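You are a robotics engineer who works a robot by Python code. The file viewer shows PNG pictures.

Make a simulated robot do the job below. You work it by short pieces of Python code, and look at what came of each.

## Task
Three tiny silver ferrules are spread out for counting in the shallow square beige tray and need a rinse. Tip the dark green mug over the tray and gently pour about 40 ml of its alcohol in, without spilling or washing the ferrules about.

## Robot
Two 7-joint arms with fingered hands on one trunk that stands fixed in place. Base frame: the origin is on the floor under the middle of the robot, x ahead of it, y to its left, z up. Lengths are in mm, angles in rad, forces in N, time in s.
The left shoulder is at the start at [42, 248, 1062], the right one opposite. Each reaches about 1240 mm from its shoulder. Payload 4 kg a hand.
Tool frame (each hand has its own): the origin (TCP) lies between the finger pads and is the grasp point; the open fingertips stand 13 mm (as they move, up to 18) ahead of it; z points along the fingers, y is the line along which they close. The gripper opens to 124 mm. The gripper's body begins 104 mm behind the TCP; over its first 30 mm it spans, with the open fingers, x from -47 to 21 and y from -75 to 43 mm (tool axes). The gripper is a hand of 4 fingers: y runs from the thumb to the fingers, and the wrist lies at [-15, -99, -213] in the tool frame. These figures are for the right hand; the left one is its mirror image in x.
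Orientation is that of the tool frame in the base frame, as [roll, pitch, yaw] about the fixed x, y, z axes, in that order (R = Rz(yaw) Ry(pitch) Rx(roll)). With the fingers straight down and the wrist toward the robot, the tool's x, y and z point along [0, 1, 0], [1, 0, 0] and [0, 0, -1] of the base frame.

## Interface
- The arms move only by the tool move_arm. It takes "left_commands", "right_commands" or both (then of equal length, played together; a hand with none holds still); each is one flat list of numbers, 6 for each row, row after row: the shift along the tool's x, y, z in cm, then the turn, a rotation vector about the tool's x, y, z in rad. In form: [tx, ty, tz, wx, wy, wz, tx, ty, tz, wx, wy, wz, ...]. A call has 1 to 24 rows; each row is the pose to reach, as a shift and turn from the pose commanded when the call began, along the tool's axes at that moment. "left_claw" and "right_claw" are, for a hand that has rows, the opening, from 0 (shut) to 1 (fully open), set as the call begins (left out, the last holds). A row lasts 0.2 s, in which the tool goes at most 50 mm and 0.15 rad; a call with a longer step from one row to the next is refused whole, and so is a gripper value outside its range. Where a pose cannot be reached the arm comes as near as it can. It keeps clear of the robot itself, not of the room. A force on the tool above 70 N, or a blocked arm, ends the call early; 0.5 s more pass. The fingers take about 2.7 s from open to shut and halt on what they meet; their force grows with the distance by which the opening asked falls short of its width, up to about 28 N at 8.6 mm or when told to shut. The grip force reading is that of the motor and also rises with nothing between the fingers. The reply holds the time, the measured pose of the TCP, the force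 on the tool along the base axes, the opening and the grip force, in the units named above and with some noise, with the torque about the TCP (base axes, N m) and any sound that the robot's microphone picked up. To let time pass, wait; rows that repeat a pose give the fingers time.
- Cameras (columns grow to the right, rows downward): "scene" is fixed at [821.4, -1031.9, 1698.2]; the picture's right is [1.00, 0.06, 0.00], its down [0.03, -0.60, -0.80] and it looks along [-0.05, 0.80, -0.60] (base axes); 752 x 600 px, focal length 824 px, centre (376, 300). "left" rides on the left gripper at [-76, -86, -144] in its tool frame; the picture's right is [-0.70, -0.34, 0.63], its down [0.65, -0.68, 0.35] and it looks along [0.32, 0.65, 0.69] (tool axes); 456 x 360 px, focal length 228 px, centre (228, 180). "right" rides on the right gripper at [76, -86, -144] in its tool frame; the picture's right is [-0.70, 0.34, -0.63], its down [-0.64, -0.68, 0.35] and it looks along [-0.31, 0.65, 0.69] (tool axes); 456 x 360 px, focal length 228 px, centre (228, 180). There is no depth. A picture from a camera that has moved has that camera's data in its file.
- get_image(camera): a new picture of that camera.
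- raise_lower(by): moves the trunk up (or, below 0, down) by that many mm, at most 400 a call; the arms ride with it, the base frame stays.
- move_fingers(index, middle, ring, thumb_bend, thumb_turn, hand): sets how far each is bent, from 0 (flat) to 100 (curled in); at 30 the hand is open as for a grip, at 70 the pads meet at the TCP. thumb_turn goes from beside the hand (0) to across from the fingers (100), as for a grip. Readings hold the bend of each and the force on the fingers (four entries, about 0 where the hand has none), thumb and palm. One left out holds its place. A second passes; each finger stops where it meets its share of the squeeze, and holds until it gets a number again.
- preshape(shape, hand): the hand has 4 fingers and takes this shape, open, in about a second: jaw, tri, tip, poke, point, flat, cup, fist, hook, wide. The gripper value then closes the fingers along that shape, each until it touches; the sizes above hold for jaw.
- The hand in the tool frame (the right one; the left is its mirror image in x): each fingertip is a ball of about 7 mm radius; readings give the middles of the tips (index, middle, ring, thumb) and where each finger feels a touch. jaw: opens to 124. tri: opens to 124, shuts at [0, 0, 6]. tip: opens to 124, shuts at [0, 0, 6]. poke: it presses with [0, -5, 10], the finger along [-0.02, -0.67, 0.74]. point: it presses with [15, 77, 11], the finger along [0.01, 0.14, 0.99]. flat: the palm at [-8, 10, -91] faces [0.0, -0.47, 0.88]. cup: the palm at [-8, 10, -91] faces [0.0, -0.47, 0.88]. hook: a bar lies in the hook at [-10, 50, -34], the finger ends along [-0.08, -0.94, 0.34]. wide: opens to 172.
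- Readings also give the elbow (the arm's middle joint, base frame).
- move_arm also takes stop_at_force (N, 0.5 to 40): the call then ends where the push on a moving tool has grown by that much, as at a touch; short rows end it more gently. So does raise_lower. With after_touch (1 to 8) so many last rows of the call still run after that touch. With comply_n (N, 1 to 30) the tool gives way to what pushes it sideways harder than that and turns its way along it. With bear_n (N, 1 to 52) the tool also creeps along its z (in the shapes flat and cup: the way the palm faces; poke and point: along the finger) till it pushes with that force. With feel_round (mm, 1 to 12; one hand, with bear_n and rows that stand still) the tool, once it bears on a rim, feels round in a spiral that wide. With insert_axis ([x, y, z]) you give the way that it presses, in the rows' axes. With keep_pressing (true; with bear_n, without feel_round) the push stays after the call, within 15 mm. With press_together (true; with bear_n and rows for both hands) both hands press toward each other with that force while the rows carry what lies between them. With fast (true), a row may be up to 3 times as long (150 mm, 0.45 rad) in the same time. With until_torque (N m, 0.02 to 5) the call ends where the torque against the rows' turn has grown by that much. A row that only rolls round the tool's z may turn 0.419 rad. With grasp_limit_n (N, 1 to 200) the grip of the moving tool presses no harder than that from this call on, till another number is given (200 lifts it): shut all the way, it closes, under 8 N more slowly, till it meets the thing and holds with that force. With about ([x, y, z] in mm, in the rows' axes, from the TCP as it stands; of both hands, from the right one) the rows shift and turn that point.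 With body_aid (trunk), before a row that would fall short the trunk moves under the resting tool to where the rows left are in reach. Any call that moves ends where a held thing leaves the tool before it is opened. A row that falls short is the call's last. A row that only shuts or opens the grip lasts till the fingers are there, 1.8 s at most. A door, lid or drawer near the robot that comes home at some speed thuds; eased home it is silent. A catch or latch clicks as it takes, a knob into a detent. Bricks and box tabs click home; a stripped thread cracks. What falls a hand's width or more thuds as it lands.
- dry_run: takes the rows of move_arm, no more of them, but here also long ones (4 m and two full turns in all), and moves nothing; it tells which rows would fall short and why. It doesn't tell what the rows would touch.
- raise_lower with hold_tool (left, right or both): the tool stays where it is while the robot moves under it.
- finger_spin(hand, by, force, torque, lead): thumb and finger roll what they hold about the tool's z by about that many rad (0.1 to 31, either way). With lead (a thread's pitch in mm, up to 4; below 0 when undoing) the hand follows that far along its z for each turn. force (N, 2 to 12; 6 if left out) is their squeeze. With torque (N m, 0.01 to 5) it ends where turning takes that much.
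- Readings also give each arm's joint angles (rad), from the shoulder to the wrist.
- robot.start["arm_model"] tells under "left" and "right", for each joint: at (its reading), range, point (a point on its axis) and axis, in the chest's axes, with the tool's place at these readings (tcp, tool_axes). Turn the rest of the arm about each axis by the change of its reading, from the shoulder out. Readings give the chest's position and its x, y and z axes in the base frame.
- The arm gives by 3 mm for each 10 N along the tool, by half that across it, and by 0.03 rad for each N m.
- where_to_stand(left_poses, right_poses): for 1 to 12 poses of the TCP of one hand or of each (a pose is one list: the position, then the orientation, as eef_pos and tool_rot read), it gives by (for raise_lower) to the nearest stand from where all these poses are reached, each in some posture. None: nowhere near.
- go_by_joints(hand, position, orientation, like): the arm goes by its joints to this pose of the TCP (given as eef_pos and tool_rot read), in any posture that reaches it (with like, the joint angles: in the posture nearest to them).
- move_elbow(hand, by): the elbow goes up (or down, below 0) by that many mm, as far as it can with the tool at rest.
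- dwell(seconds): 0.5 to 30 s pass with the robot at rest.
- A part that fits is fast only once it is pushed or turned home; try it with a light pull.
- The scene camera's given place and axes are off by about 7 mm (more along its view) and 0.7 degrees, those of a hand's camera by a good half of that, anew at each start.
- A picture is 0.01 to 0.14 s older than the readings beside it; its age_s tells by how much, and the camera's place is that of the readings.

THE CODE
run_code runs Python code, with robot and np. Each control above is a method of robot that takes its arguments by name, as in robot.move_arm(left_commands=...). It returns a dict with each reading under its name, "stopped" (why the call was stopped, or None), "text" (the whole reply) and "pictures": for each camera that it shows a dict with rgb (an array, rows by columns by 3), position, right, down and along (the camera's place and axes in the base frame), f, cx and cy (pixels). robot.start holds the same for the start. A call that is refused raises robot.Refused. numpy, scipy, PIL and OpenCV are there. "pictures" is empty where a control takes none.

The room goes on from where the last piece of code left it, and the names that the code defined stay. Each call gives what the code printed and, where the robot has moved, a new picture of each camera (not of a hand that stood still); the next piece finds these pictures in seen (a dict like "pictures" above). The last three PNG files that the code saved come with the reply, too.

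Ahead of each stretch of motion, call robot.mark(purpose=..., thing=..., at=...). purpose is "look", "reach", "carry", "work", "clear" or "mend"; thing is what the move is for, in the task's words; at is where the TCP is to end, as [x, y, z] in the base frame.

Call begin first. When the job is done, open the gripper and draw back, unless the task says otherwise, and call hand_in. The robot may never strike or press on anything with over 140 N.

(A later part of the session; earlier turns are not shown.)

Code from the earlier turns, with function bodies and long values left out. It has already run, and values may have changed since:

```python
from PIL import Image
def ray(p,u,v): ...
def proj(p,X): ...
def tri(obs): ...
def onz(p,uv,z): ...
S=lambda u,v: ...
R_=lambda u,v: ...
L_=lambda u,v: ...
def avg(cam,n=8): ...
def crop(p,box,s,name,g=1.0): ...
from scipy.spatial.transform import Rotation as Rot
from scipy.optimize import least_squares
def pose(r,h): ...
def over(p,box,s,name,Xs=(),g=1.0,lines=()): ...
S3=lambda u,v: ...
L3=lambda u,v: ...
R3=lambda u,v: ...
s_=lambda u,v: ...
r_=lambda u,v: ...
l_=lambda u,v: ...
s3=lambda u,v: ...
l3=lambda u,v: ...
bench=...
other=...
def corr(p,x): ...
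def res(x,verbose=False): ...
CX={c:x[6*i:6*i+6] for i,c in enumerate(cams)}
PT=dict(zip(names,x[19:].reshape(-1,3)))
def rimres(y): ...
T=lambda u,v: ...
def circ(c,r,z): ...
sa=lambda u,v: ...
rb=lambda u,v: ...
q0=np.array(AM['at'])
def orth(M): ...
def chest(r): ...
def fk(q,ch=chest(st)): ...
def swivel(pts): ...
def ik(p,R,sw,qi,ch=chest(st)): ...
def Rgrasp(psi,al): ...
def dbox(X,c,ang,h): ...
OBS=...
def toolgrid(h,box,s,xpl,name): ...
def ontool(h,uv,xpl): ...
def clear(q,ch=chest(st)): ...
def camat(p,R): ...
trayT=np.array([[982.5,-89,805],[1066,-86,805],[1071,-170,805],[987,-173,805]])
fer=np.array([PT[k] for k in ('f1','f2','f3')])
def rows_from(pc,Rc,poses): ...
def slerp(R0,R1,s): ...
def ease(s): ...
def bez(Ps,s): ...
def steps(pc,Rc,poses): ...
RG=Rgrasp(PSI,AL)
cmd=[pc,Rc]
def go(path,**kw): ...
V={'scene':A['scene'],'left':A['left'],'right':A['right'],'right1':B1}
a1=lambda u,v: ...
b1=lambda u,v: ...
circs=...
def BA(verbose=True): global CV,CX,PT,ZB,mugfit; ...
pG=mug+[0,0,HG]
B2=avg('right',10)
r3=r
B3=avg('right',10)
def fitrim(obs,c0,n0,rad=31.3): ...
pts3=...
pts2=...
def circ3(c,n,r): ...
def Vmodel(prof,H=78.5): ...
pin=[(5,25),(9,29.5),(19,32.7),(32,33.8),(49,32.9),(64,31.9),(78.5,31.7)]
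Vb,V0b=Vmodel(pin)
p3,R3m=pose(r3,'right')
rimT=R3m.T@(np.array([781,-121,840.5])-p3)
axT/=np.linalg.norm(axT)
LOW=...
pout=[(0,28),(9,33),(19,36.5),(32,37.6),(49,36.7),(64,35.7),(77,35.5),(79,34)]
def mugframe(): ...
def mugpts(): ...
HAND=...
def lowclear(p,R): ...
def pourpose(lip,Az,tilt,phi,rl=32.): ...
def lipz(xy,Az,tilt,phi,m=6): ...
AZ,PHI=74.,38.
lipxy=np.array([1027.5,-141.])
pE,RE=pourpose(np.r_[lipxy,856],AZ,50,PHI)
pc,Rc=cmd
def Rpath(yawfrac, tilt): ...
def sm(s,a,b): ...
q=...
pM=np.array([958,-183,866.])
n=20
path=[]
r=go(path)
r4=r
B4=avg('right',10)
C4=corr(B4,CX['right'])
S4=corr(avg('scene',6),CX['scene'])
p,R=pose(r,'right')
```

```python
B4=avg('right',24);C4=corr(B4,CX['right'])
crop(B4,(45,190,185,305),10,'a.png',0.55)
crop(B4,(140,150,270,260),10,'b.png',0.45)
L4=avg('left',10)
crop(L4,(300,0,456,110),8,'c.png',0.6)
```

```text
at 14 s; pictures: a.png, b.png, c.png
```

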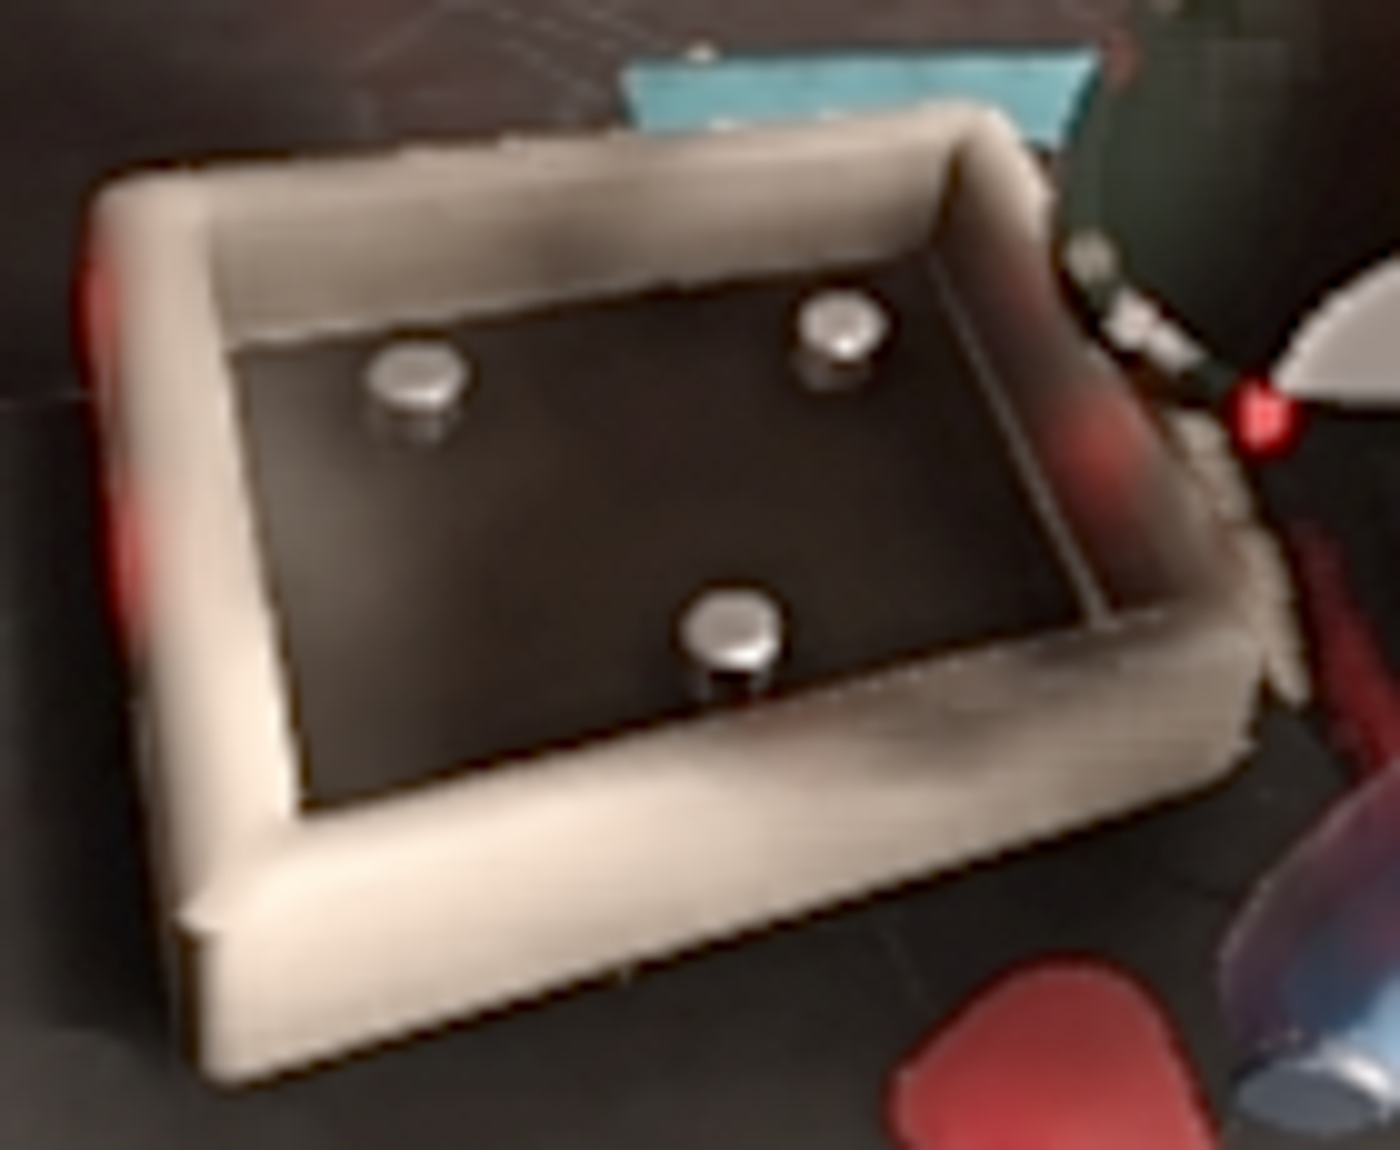

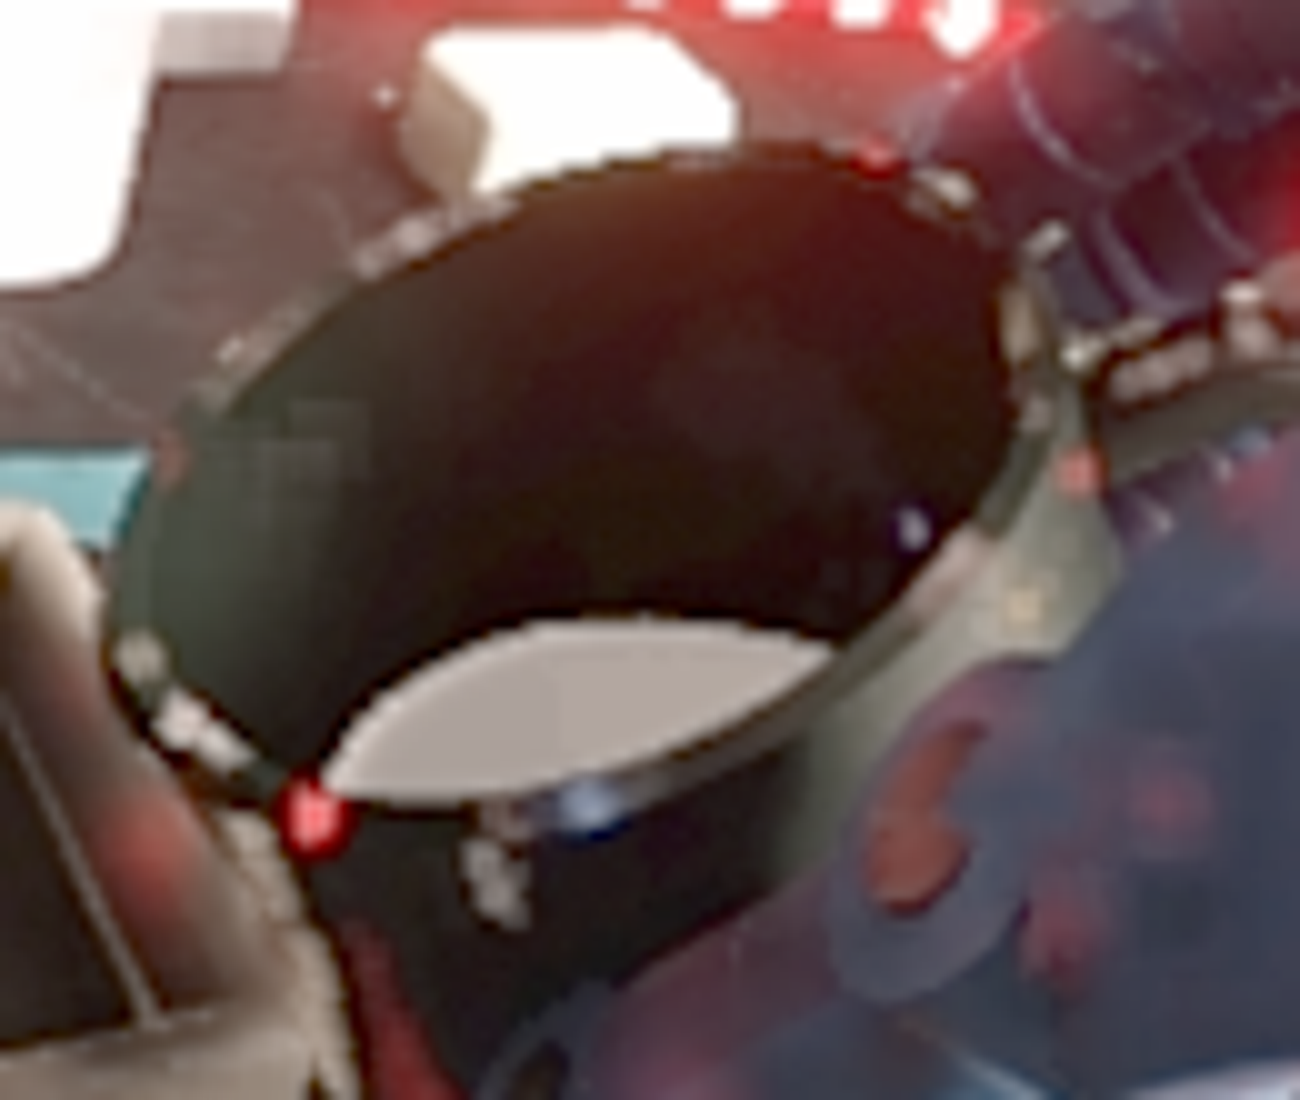

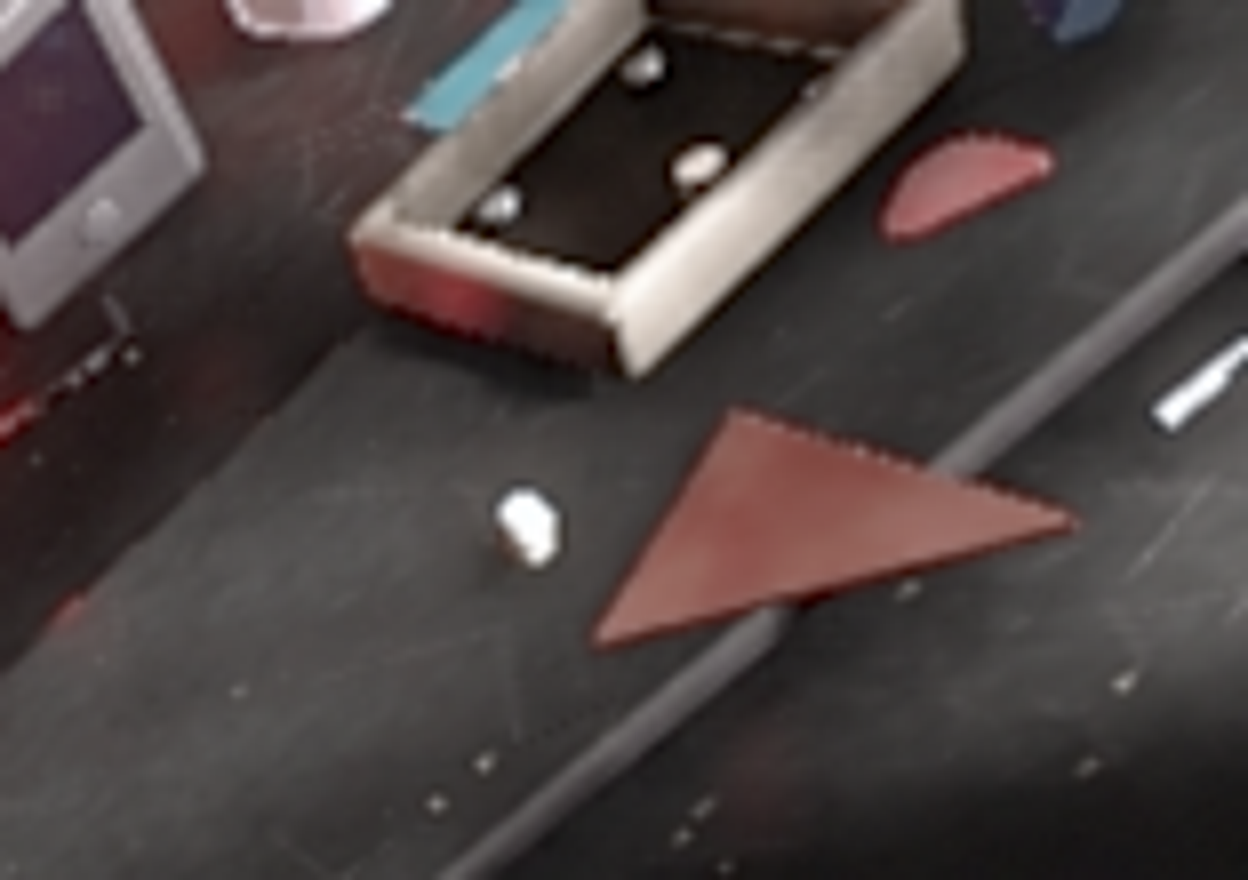

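```python
V['right4']=B4;V['right2']=B2
a4=lambda u,v:('right4',(45+u/10,190+v/10)); a2=lambda u,v:('right2',(90+u/5,90+v/5))
other['f1'].append(a4(417,374));other['f2'].append(a4(842,322));other['f3'].append(a4(732,628))
other['fl++']=[a4(230,352),('scene',T(632,250))];other['fl+-']=[a4(925,250),l_(782,22)]
other['triB'].append(a2(383,352));other['triC'].append(a2(578,255));bench['s2'].append(a2(198,799));bench['s17'].append(a2(135,996));bench['s18'].append(a2(1202,989))
circs['rimin']+=[a2(*p) for p in pts2]
circs['liq']+=[a2(*p) for p in [(482,728),(510,688),(550,650),(600,617),(650,600),(700,596)]]
BA()
fer=np.array([PT[k] for k in ('f1','f2','f3')])
C4=CV['right4']
zf=(PT['fl++'][2]+PT['fl+-'][2])/2
for z in (zf-1,zf,zf+1):
    print(round(z,1),[onz(C4,a4(*uv)[1],z)[:2].round(1).tolist() for uv in [(230,352),(925,250),(1090,618),(300,812)]],[onz(CV['scene'],T(*uv),z)[:2].round(1).tolist() for uv in [(205,252),(632,250),(690,512)]])
for z in (803,805,807): print(z,[onz(C4,a4(*uv)[1],z)[:2].round(1).tolist() for uv in [(205,215),(960,145),(1190,600),(297,820)]])
print('outer bottom',[onz(C4,a4(*uv)[1],786)[:2].round(1).tolist() for uv in [(225,1085),(1245,755)]])
```

```text
s17 right2 [-32.54  12.93]
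lampSL scene [-0.15  0.86]
rimin [ 0.2  0.3  0.1 -0.3 -0.2  0.6  0.9  0.2 -0.1 -0.3 -0.1  0.3  0.5  0.5
  0.5  0.9  0.6 -0.1 -0.3  0.2 -0.2  0.2 -0.4 -0.3 -0.3 -0.3 -0.   0.2
 -0.2 -0.   0.  -0.3 -1.1 -1.5 -1.3 -0.4  0.3  0.5 -0.9 -1.4 -1.2 -1.3
 -0.1  0.2  0.  -0.8 -0.2 -0.1  0.3  0.3 -0.3  0.3  1.1  0.3  0.2  0.3
  0.1  0.1  0.2  0.  -0.3 -0.3 -0.3  0.4  1.1  0.9]
liq [-0.  -0.   0.1 -0.1  0.   0.6  0.5 -0.4  0.  -0.   0.3  0.1 -0.1  1.4
  1.6  0.4 -0.3 -0.7 -0.8 -0.9 -0.2 -0.1 -0.4]
{'scene': array([-9.0587e+00, -6.0600e-01, -1.4971e+00,  2.7000e-03,  8.5000e-03,
        8.0000e-04]), 'left': array([-2.211e-01, -7.048e-01,  7.006e+00, -2.600e-03,  2.000e-04,
       -2.900e-03]), 'right': array([ 2.7014e+00,  6.4350e-01, -1.3633e+00, -5.8000e-03,  4.8000e-03,
        2.0000e-03])}
bench 759.5674312567824 mug [ 777.6 -119.6  838.7   31.5  786.8   34.8] [1.4 1.2 0.9 1.2 0.2 1.8 1.1]
{'triA': [872.1, -97.1, 784.5], 'triB': [928.8, -35.5, 786.4], 'triC': [953.6, -92.7, 786.2], 'file': [742.5, 61.9, 760.9], 'f1': [1047.2, -110.2, 793.7], 'f2': [1047.3, -150.4, 793.7], 'f3': [1008.5, -132.3, 793.6], 'red': [920.0, -262.5, 762.4], 'sd': [892.2, -136.9, 765.6], 'lampTL': [916.9, 212.2, 1097.0], 'lampSL': [890.1, 210.3, 1066.6], 'lampTR': [966.9, 215.5, 1096.0], 'fl++': [1061.7, -95.4, 786.9], 'fl+-': [1060.0, -162.4, 792.2]}
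788.6 [[1059.2, -95.4], [1063.8, -163.8], [1005.2, -166.2], [1001.9, -98.0]] [[995.6, -99.4], [1062.2, -95.3], [1063.6, -151.0]]
789.6 [[1058.2, -95.4], [1062.7, -163.4], [1004.4, -165.8], [1001.2, -97.9]] [[995.4, -100.5], [1062.0, -96.4], [1063.3, -152.0]]
790.6 [[1057.1, -95.3], [1061.6, -163.0], [1003.6, -165.3], [1000.4, -97.8]] [[995.2, -101.5], [1061.7, -97.4], [1063.1, -152.9]]
803 [[1063.6, -93.4], [1065.5, -166.1], [993.4, -169.9], [990.0, -96.7]]
805 [[1061.2, -93.3], [1063.1, -165.2], [991.8, -168.9], [988.4, -96.6]]
807 [[1058.8, -93.2], [1060.7, -164.3], [990.2, -168.0], [986.9, -96.5]]
outer bottom [[980.1, -91.9], [986.4, -176.9]]
at 14 s; pictures: none, as the robot has not moved
```

```python
bench['s17'].pop()
b4=lambda u,v:(140+u/10,150+v/10)
outer4=[(150,455),(116,555),(104,640),(135,728),(480,197),(600,158),(720,141),(800,143),(300,305),(880,655),(790,730),(700,778)]
inner4=[(345,797),(450,802),(560,785),(660,755),(760,705),(830,655),(900,595),(960,520),(1005,440),(1003,340),(420,265),(330,325),(240,410),(165,660),(215,712)]
tt=np.linspace(0,2*np.pi,1440)
def torfit(cam,outer,inner,c0,n0,Rr=33.6,tube=1.9):
    e1=np.cross(n0,[1,0.3,0.1]);e1/=np.linalg.norm(e1);e2=np.cross(n0,e1)
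    def un(y):
        n=n0+y[3]*e1+y[4]*e2;return y[:3],n/np.linalg.norm(n)
    def f(y):
        c,n=un(y);u=np.cross(n,e1);u/=np.linalg.norm(u);w=np.cross(n,u)
        K=c+Rr*(np.cos(tt)[:,None]*u+np.sin(tt)[:,None]*w);out=[]
        for sg,l in ((1,outer),(-1,inner)):
            for uv in l:
                o,d=ray(cam,*uv);X=o+d*((c-o)@n)/(d@n);s=np.sign(np.linalg.norm(X-c)-Rr)
                out.append(s*np.linalg.norm(np.cross(K-o,d),axis=1).min()-sg*tube)
        return out
    s=least_squares(f,np.r_[c0,0,0],loss='soft_l1',f_scale=0.5,diff_step=None,x_scale=[1,1,1,.02,.02]);return (*un(s.x),np.round(s.fun,1))
p4,R4=pose(r4,'right')
c,n,e=torfit(C4,[b4(*a) for a in outer4],[b4(*a) for a in inner4],p4+R4@rimT,R4@axT);print(R4.T@(c-p4),R4.T@n,np.degrees(np.arccos(n[2])),e);c4,n4=c,n
f5=lambda l:[(90+u/5,90+v/5) for u,v in l]
outer2=[(293,620),(318,555),(380,475),(470,405),(570,380),(640,378),(325,730),(450,772),(560,745),(660,693),(730,622),(768,540)]
c,n,e=torfit(CV['right2'],f5(outer2),f5(pts2),np.array([777,-119,837.]),np.array([0,0,1.]));print(c,n,e)
outer3=[(297,610),(312,555),(380,462),(460,402),(560,366),(630,363),(350,705),(450,727),(560,702),(660,652),(735,590),(775,500)]
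c,n,e=torfit(corr(B3,CX['right']),f5(outer3),f5(pts3),np.array([777,-119,837.]),np.array([0,0,1.]));print(c,n,R3m.T@(c-p3),R3m.T@n,e)
print(rimT,axT)
```

```text
[ 27.88433831   4.98525433 -15.67409884] [ 0.84569885  0.05077292 -0.53123965] 34.29671066463877 [ 0.1 -0.4 -0.  -0.1 -0.3 -0.1 -0.1 -0.  -0.7 -1.9 -1.4 -1.3  0.4  0.3
  0.2  0.3  0.2 -0.   0.   0.   0.5 -0.   0.5  0.4  0.3  0.1 -0.9]
[ 777.09392648 -119.70358292  839.40356292] [-1.88621308e-02 -2.74891617e-04  9.99822056e-01] [-0.2 -0.5 -0.2  1.  -0.3 -0.4 -0.1 -0.2 -0.7 -0.1  0.1  0.1  0.   0.2
 -0.1  0.2  0.5  0.1 -0.   0.  -0.1  0.1  0.3  0.2 -0.1 -0.1 -0.2  0.2
  0.7  0.5]
[ 779.33738785 -121.12670854  842.31677941] [ 0.01556603 -0.01007702  0.99982806] [ 31.24221117   2.65376541 -17.29274608] [ 0.87062444  0.02129238 -0.49148726] [ 0.  -0.4 -0.4  0.1 -0.2 -1.  -0.1 -0.4 -0.8 -0.5  0.4  0.1 -0.1 -0.2
  0.   0.2  0.5  1.   0.4  0.  -0.7 -0.1  0.8  0.9  0.  -0.7 -0.4  0.2
  0.4  0.6  0.6]
[ 29.98813954   4.1665865  -15.80288087] [ 0.87733259  0.02097591 -0.47942418]
at 14 s; pictures: none, as the robot has not moved
```

```python
rimT=np.array([29.5,4.2,-16.]);axT=np.array([0.867,0.028,-0.497]);axT/=np.linalg.norm(axT)
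LOW['tray']=(np.array([1027.5,-131.5,795.5]),np.radians(3),np.array([44,44,10.5]))
def liqz(cam,uvs,p,R):
    c=p+R@rimT;n=R@axT;out=[]
    for uv in uvs:
        o,d=ray(cam,*uv);t=np.arange(100,300,.1);X=o+t[:,None]*d-c;h=X@n+78.5;rad=np.linalg.norm(X-np.outer(X@n,n),axis=1)
        ins=(rad<np.interp(h,*zip(*pin)))&(h<78.5)&(h>5)
        if ins.any(): k=np.where(ins)[0][-1];out.append(np.r_[X[k]+c,h[k]])
    return np.array(out)
Z=liqz(C4,[b4(*a) for a in [(335,775),(370,715),(430,665),(500,632),(580,618),(680,617),(760,628),(820,645)]],p4,R4);print(Z.round(1))
n=R4@axT;t4=np.degrees(np.arccos(n[2]));lz=(p4+R4@rimT)[2]-31.7*np.sin(np.radians(t4));print(t4,lz,Vb(t4,Z[:,2].mean()-lz))
PHI=37.;lipxy=np.array([1030.,-139.5])
pE,RE=pourpose(np.r_[lipxy,850.5],AZ,54,PHI)
pc,Rc=cmd
n=13;path=[(bez([pc,pc+(pE-pc)*[.7,.7,0.2],pE],ease(i/n)),slerp(Rc,RE,ease(i/n))) for i in range(1,n+1)]
q=np.array(r4['right_joint angles'])
for p,R in path[::2]:
    q,e=ik(p,R,np.radians(41),q);print(p.round(0),lowclear(p,R)['tray'],clear(q))
```

```text
[[ 978.7 -163.8  847.7   46.1]
 [ 984.1 -168.8  848.8   44.9]
 [ 988.5 -176.1  849.6   42. ]
 [ 991.  -184.   850.2   38.3]
 [ 991.7 -192.8  850.2   33.3]
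 [ 990.1 -203.   850.4   27.3]
 [ 987.2 -210.6  850.5   22.5]
 [ 984.  -216.1  850.2   18.6]]
36.918723164719204 873.000147117194 65.03633785936262
[ 959. -183.  866.] (19.3, 52.9) {'lamp2': 54, 'holder': 126, 'lamp1': 43, 'tube': 29, 'bench': 99}
[ 968. -183.  865.] (15.5, 45.1) {'lamp2': 54, 'holder': 126, 'lamp1': 40, 'tube': 27, 'bench': 96}
[ 982. -183.  864.] (12.3, 33.9) {'lamp2': 54, 'holder': 126, 'lamp1': 40, 'tube': 25, 'bench': 92}
[ 995. -182.  862.] (11.4, 23.1) {'lamp2': 54, 'holder': 127, 'lamp1': 36, 'tube': 22, 'bench': 88}
[1006. -182.  859.] (10.0, 15.4) {'lamp2': 57, 'holder': 130, 'lamp1': 31, 'tube': 23, 'bench': 85}
[1012. -182.  857.] (8.8, 11.1) {'lamp2': 59, 'holder': 132, 'lamp1': 29, 'tube': 24, 'bench': 82}
[1015. -182.  856.] (8.3, 9.8) {'lamp2': 60, 'holder': 133, 'lamp1': 29, 'tube': 23, 'bench': 81}
at 14 s; pictures: none, as the robot has not moved
```

```python
robot.mark(purpose='carry',thing='dark green mug',at=pE.tolist())
r=go(path);r5=r;print(r['right_touch'],r.get('sound'))
B5=avg('right',16);C5=corr(B5,CX['right']);S5=corr(avg('scene',6),CX['scene'])
p,R=pose(r,'right')
tro=np.array([[989,-96,805],[1062,-93,805],[1065,-166,805],[992,-169,805],[989,-96,805]],float)
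over(C5,(60,140,280,340),6,'a.png',list(fer)+[np.r_[lipxy,789]],0.55,[circ3(p+R@rimT,R@axT,31.7),tro])
over(S5,(400,300,620,500),6,'b.png',[],0.6,[circ3(p+R@rimT,R@axT,32)])
```

```text
stopped None t 16.6 pos [1012.8 -183.1  854. ] err [-1.7 -0.9 -1.6] [ 0.13 -0.13 -0.2 ]
  right_ft_force [0.0, 1.0, -3.2]
  right_torque [0.05, 0.0, 0.0]
  right_width 80.9
  right_gripper_force 28.0
  right_finger forces [15.8, 6.7, 3.1, 0.0, 26.4, 0.0]
  right_fingertips [[7.9, 43.0, 5.7], [-9.3, 44.4, 6.3], [-25.0, 40.8, 1.4], [-0.6, -48.1, 6.1]]
  right_joint angles [1.148, 0.33, -0.763, 1.454, -0.178, -1.447, 1.234]
  right_elbow [474.0, -391.0, 808.9]
  chest position [8.5, 1.2, 1066.1]
  swivel 45 {'lamp2': 46, 'holder': 117, 'lamp1': 27, 'tube': 19, 'bench': 90}
[[8.0, 40.5, 4.8], [-9.0, 40.4, 5.0], [-25.3, 36.7, 1.9], [3.4, -29.1, -14.9]] None
at 17 s; pictures: scene, right, a.png, b.png
```

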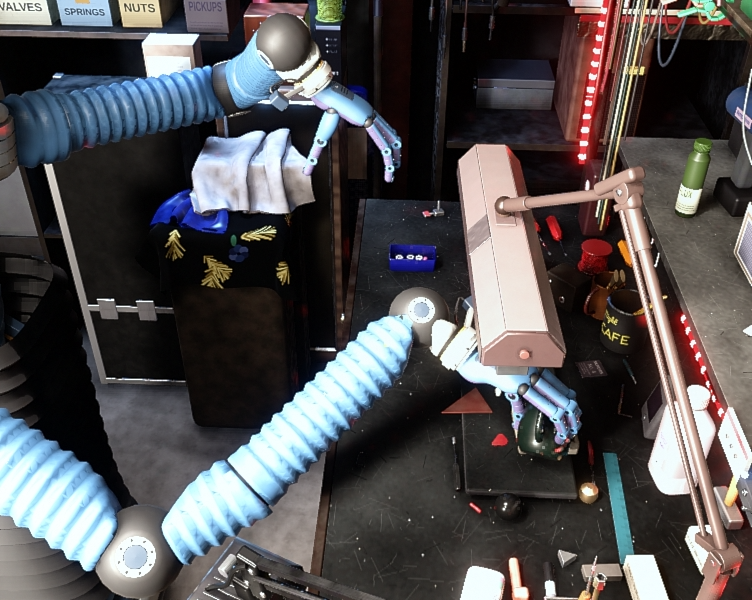

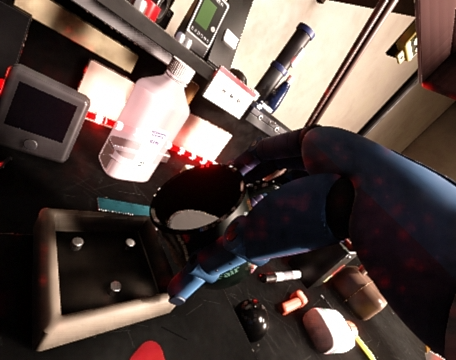

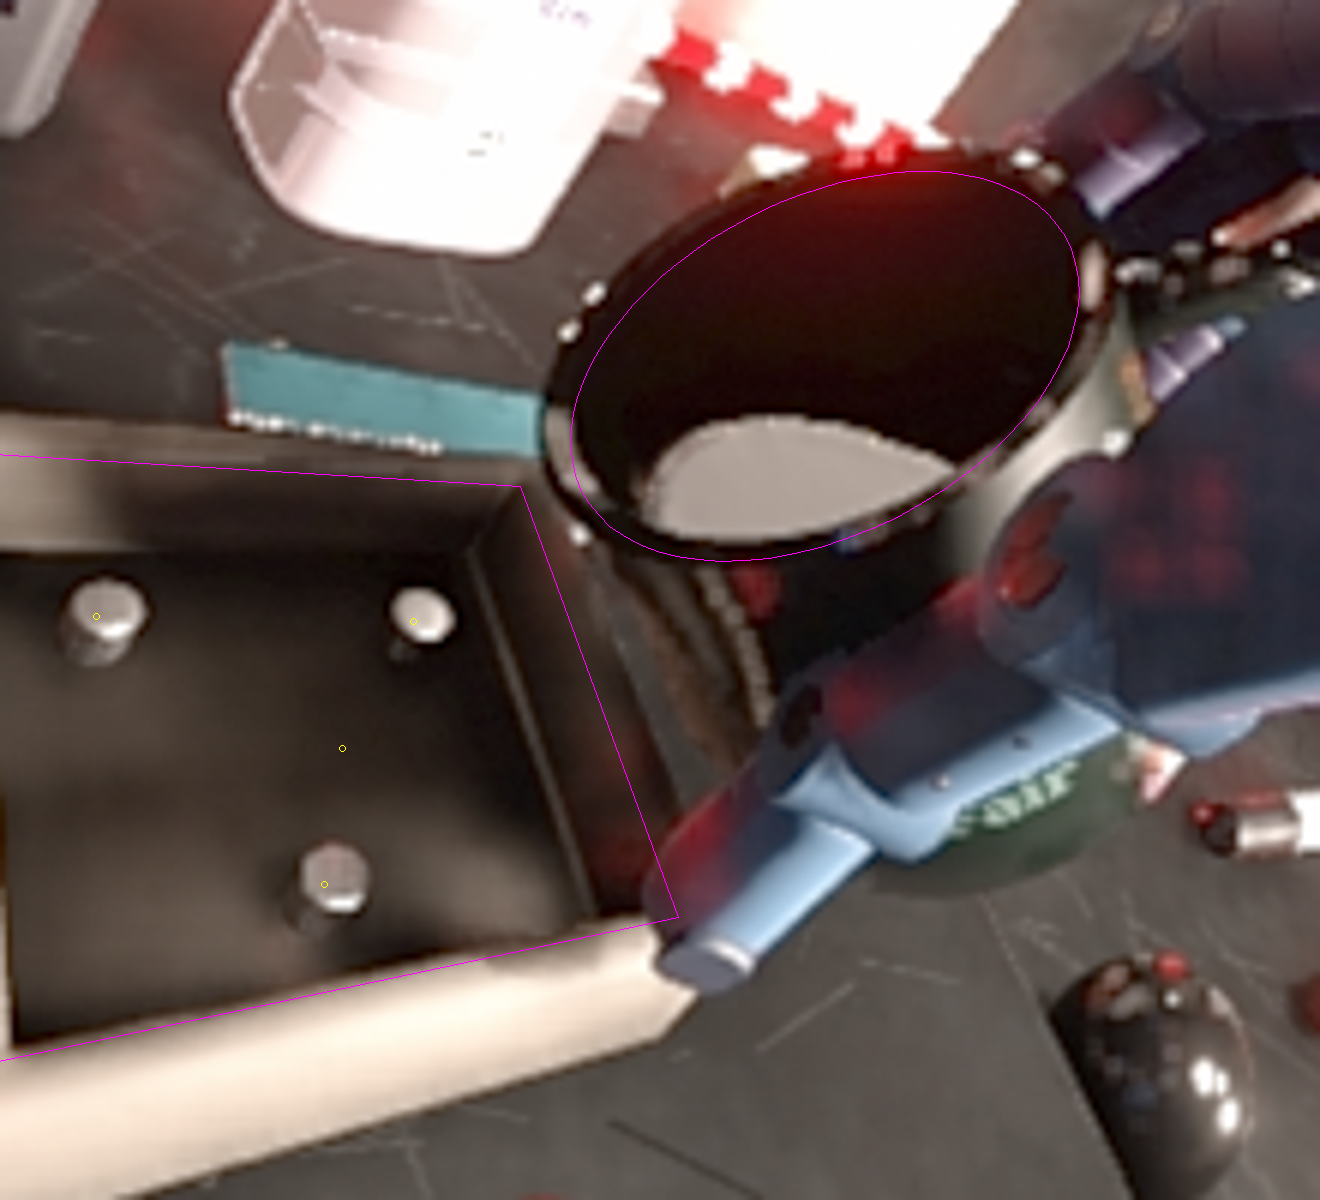

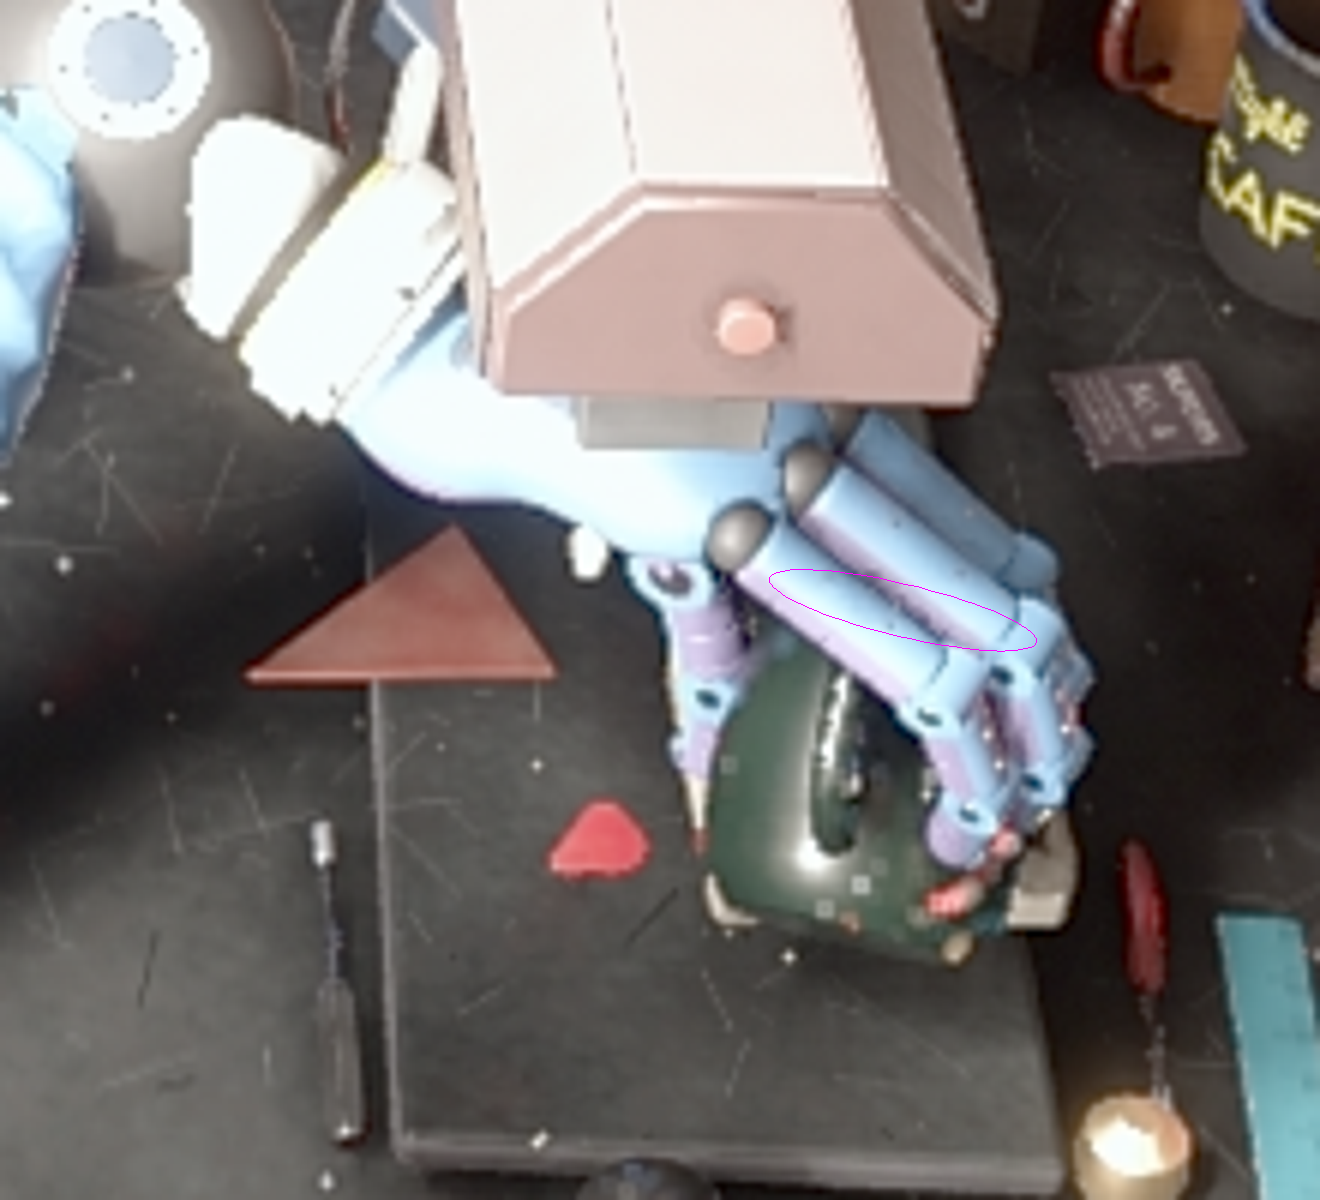

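```python
B5=avg('right',30);C5=corr(B5,CX['right'])
crop(B5,(140,150,270,260),10,'a.png',0.42)
crop(B5,(25,195,195,360),8,'b.png',0.5)
L5=avg('left',10)
crop(L5,(300,0,456,110),8,'c.png',0.5)
```

```text
at 17 s; pictures: a.png, b.png, c.png
```

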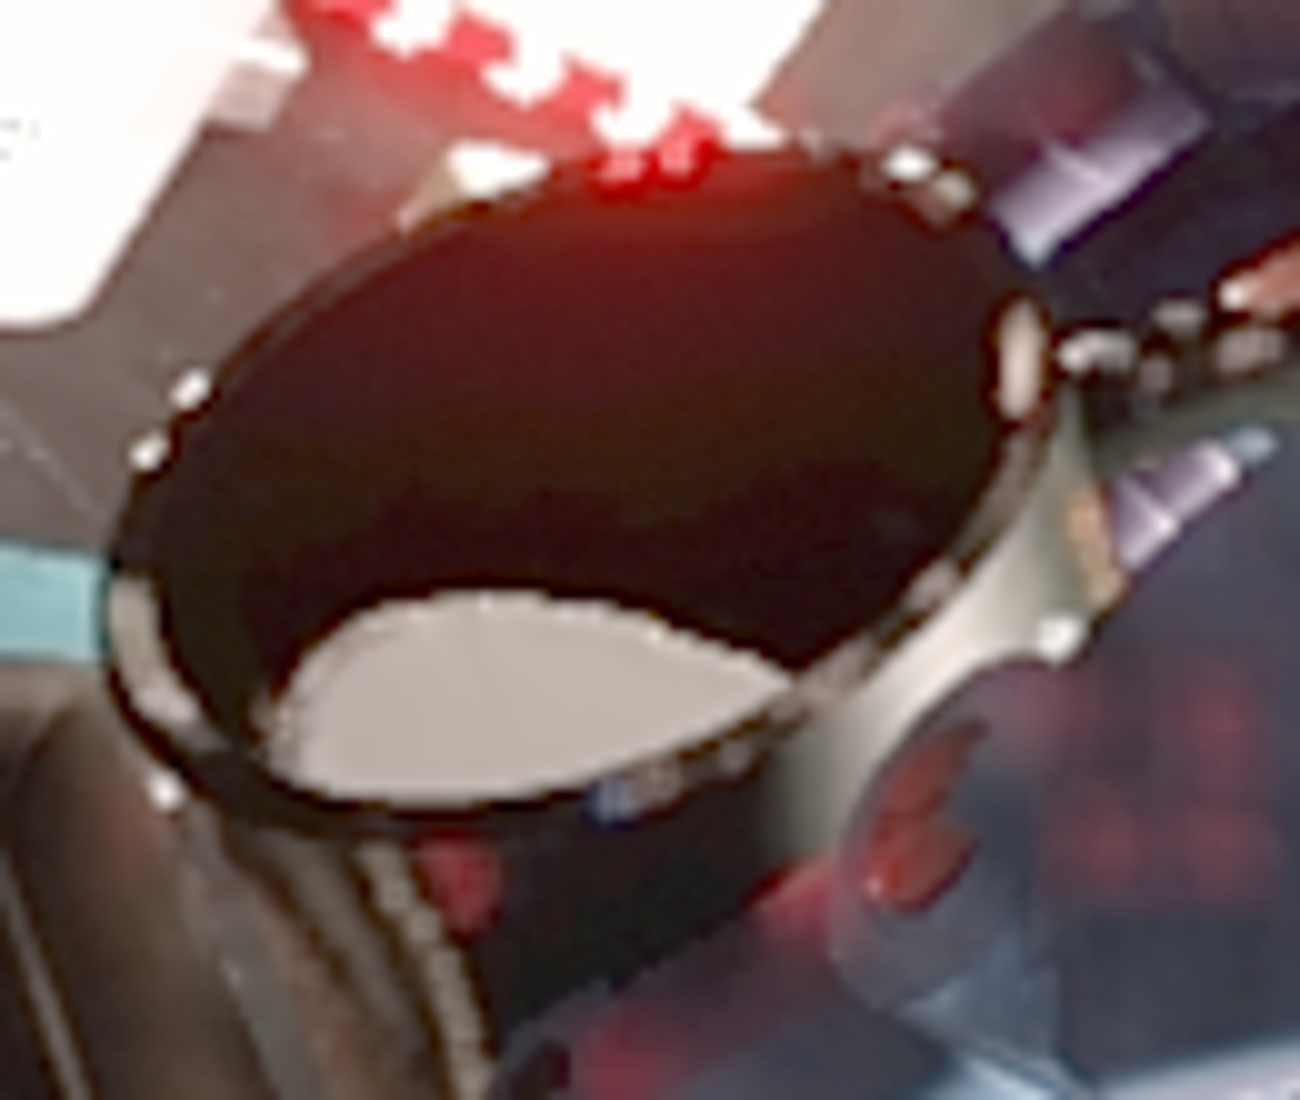

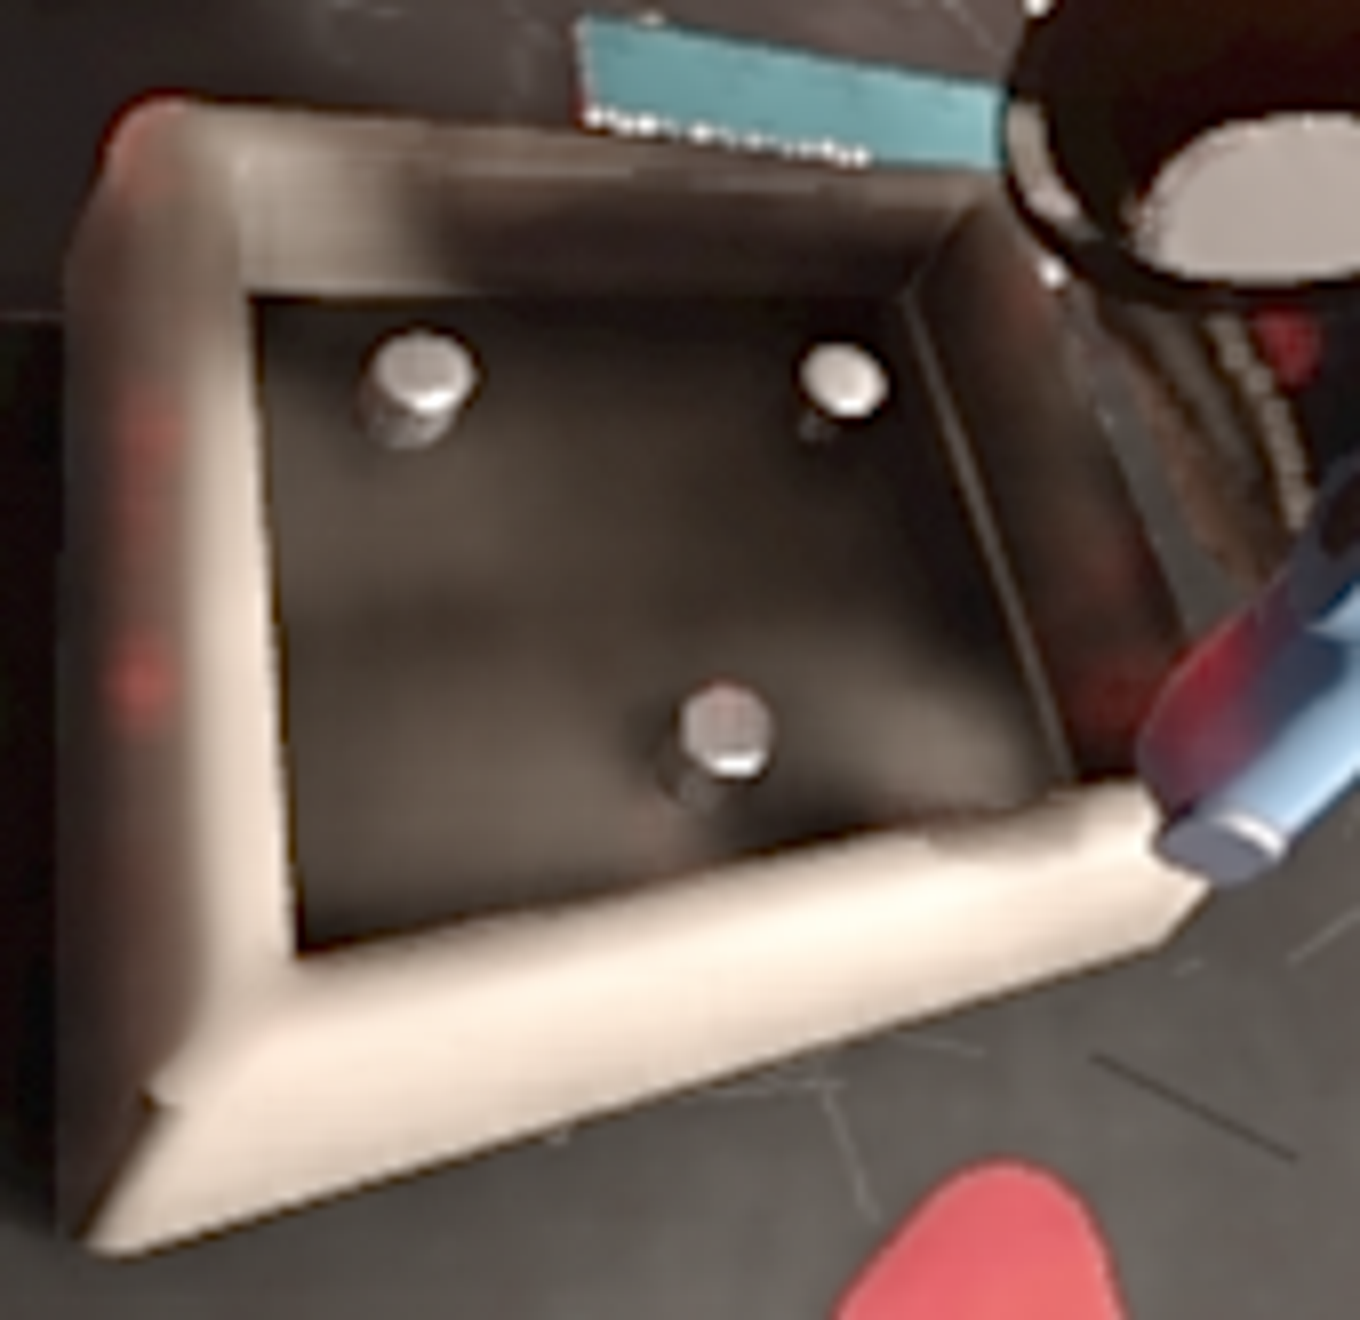

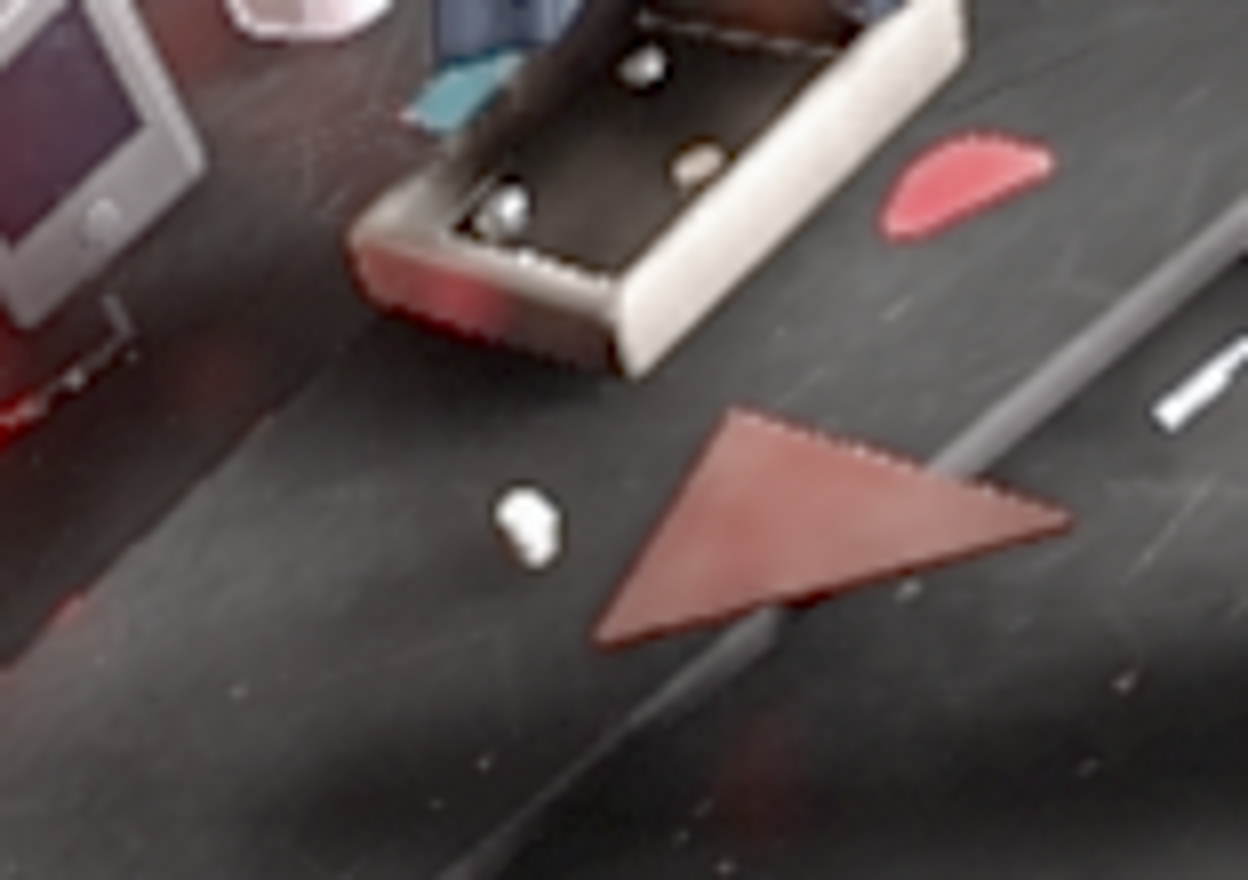

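```python
V['right5']=B5
a5=lambda u,v:('right5',(25+u/8,195+v/8))
other['f1'].append(a5(424,369));other['f2'].append(a5(844,380));other['f3'].append(a5(727,730))
other['fl++'].append(a5(247,295));other['fl+-']=[a4(925,258),a5(903,295),('left',(300+645/8,22/8))]
other['ob-+']=[a4(215,1088),a5(95,1255),('left',(300+637/8,381/8))]
other['notch']=[a4(190,922),a5(155,1100)]
BA(False);fer=np.array([PT[k] for k in ('f1','f2','f3')])
C5=CV['right5'];p5,R5=pose(r5,'right')
outer5=[(104,620),(115,545),(215,385),(300,305),(400,230),(480,197),(560,166),(760,143),(125,715),(200,800),(330,843),(900,645),(990,545),(1045,430)]
inner5=[(290,782),(350,800),(450,803),(560,787),(660,755),(760,708),(160,610),(195,705),(1000,350),(990,460),(915,578)]
c,n,e=torfit(C5,[b4(*a) for a in outer5],[b4(*a) for a in inner5],p5+R5@rimT,R5@axT);print(R5.T@(c-p5),R5.T@n,np.degrees(np.arccos(n[2])),np.degrees(np.arctan2(n[1],n[0])),e);c5,n5=c,n
le5=[b4(*a) for a in [(275,745),(283,695),(315,642),(370,605),(440,592),(520,590),(600,604),(680,632),(760,668)]]
old=(rimT.copy(),axT.copy())
for nm,(rimT,axT) in (('old',old),('new',(R5.T@(c5-p5),R5.T@n5))):
    Z=liqz(C5,le5,p5,R5);n=R5@axT;t5=np.degrees(np.arccos(n[2]));dn=np.array([0,0,-1.])+n*n[2];dn/=np.linalg.norm(dn);lp=p5+R5@rimT+31.7*dn
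    print(nm,Z[:,2].round(1),Z[:,3].round(0),round(t5,1),lp.round(1),Vb(t5,Z[:,2].mean()-lp[2]))
rimT,axT=old
zf=789
print([onz(C5,a5(*uv)[1],zf)[:2].round(1).tolist() for uv in [(247,295),(903,295),(1068,778),(297,955)]])
print([onz(C5,a5(*uv)[1],804)[:2].round(1).tolist() for uv in [(238,170),(975,200),(1140,780),(297,955)]])
```

```text
{'scene': array([-8.0050e+00, -6.8400e-01, -1.6379e+00,  2.8000e-03,  7.7000e-03,
        4.0000e-04]), 'left': array([-1.6080e-01, -7.1300e-01,  6.3323e+00, -2.8000e-03, -1.0000e-04,
       -3.9000e-03]), 'right': array([ 2.4479e+00,  6.8530e-01, -1.4671e+00, -4.7000e-03,  6.0000e-03,
        1.8000e-03])}
bench 760.07962451616 mug [ 777.7 -119.7  839.1   31.5  787.4   34.7] [1.1 1.2 0.9 1.  0.1 1.7 1.1]
{'triA': [872.0, -97.3, 785.1], 'triB': [928.9, -35.8, 786.9], 'triC': [953.6, -93.0, 786.8], 'file': [742.4, 61.6, 761.4], 'f1': [1047.2, -110.6, 794.7], 'f2': [1047.1, -150.8, 794.6], 'f3': [1008.4, -132.7, 794.4], 'red': [920.1, -262.6, 763.1], 'sd': [892.2, -137.0, 766.2], 'lampTL': [916.6, 212.2, 1097.4], 'lampSL': [889.8, 210.3, 1067.0], 'lampTR': [966.6, 215.6, 1096.5], 'fl++': [1059.3, -97.5, 790.2], 'fl+-': [1065.1, -165.1, 788.1], 'ob-+': [982.1, -92.1, 784.5], 'notch': [982.7, -90.2, 804.0]}
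[ 29.07020905   6.42779869 -13.75932375] [ 0.84955619  0.03194776 -0.52652979] 52.124692913806626 75.09827994362402 [ 0.2  0.2 -0.3 -0.3  0.3 -0.1  0.2 -0.1  0.1 -0.1 -0.8 -1.3 -0.9 -0.2
  0.1  0.2  0.1  0.1  0.2  0.3  0.2 -0.3  0.3  0.5  0.3]
old [837.8 839.1 840.6 841.9 842.3 843.  843.1 842.7 842.5] [59. 60. 58. 55. 50. 43. 36. 28. 20.] 53.8 [1028.3 -140.6  849.3] 63.84655736856601
new [835.6 836.9 838.3 839.4 839.8 840.4 840.5 840.4 840.3] [57. 57. 56. 53. 47. 41. 33. 26. 18.] 52.1 [1030.6 -141.6  849. ] 61.838747741340875
[[1060.3, -98.4], [1064.8, -164.3], [1002.0, -167.8], [997.5, -102.0]]
[[1061.5, -93.5], [1066.7, -166.7], [992.9, -164.5], [990.1, -97.6]]
at 17 s; pictures: none, as the robot has not moved
```

```python
lipxy=np.array([1030.5,-139.])
def lipat(t): return np.r_[lipxy,850.5-0.55*(t-54)]
def PP(t): return pourpose(lipat(t),AZ,t,PHI)
print([(t,lowclear(*PP(t))['tray']) for t in (58,62,66,70,74,78)])
rate=np.r_[0.4,0.8,1.0,1.0,0.9,0.8,0.6,0.5,0.4,0.35,0.3,0.27,np.full(12,0.21)]
ts=54+np.cumsum(rate);print(ts.round(1))
robot.mark(purpose='work',thing='pour alcohol from the dark green mug into the beige tray',at=PP(75)[0].tolist())
r=go([PP(t) for t in ts]);tilt=ts[-1]
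print(list(r['pictures']))
def snap():
    p=robot.get_image(camera='right')['pictures']['right'];return p
sn=[r['pictures']['right']] if 'right' in r['pictures'] else []
sn+=[snap() for _ in range(3)]
def sheet(ps,box,s,name,g=0.5,cols=2):
    ims=[over(p,box,s,None,[],g) for p in ps];w,h=ims[0].size
    im=Image.new('RGB',(w*cols,h*((len(ims)+cols-1)//cols)))
    for i,a in enumerate(ims):im.paste(a,(w*(i%cols),h*(i//cols)))
    im.save(name)
sheet(sn[:4],(25,170,235,360),3,'a.png')
crop(sn[0],(25,170,235,360),6,'b.png',0.5)
```

```text
[(58, (10.1, 9.7)), (62, (11.9, 9.7)), (66, (13.4, 9.9)), (70, (14.7, 10.1)), (74, (15.8, 10.5)), (78, (16.9, 10.9))]
[54.4 55.2 56.2 57.2 58.1 58.9 59.5 60.  60.4 60.8 61.  61.3 61.5 61.7
 62.  62.2 62.4 62.6 62.8 63.  63.2 63.4 63.6 63.8]
stopped None t 22.2 pos [1015.1 -181.1  858.3] err [-0.4 -0.9  0.5] [-0.24  0.13 -0.27]
  right_ft_force [0.1, 0.4, -3.0]
  right_torque [0.04, 0.05, 0.01]
  right_width 80.4
  right_gripper_force 27.9
  right_finger forces [15.3, 6.5, 2.8, 0.0, 25.3, 0.0]
  right_fingertips [[7.5, 44.2, 5.8], [-10.3, 44.2, 5.9], [-25.0, 40.8, 1.4], [0.6, -46.7, 5.9]]
  right_joint angles [1.197, 0.321, -0.841, 1.414, -0.215, -1.492, 1.136]
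  right_elbow [488.8, -387.7, 828.9]
  chest position [8.5, 1.3, 1066.4]
  swivel 49 {'lamp2': 47, 'holder': 113, 'lamp1': 22, 'tube': 14, 'bench': 95}
[]
at 23 s; pictures: scene, right, a.png, b.png
```

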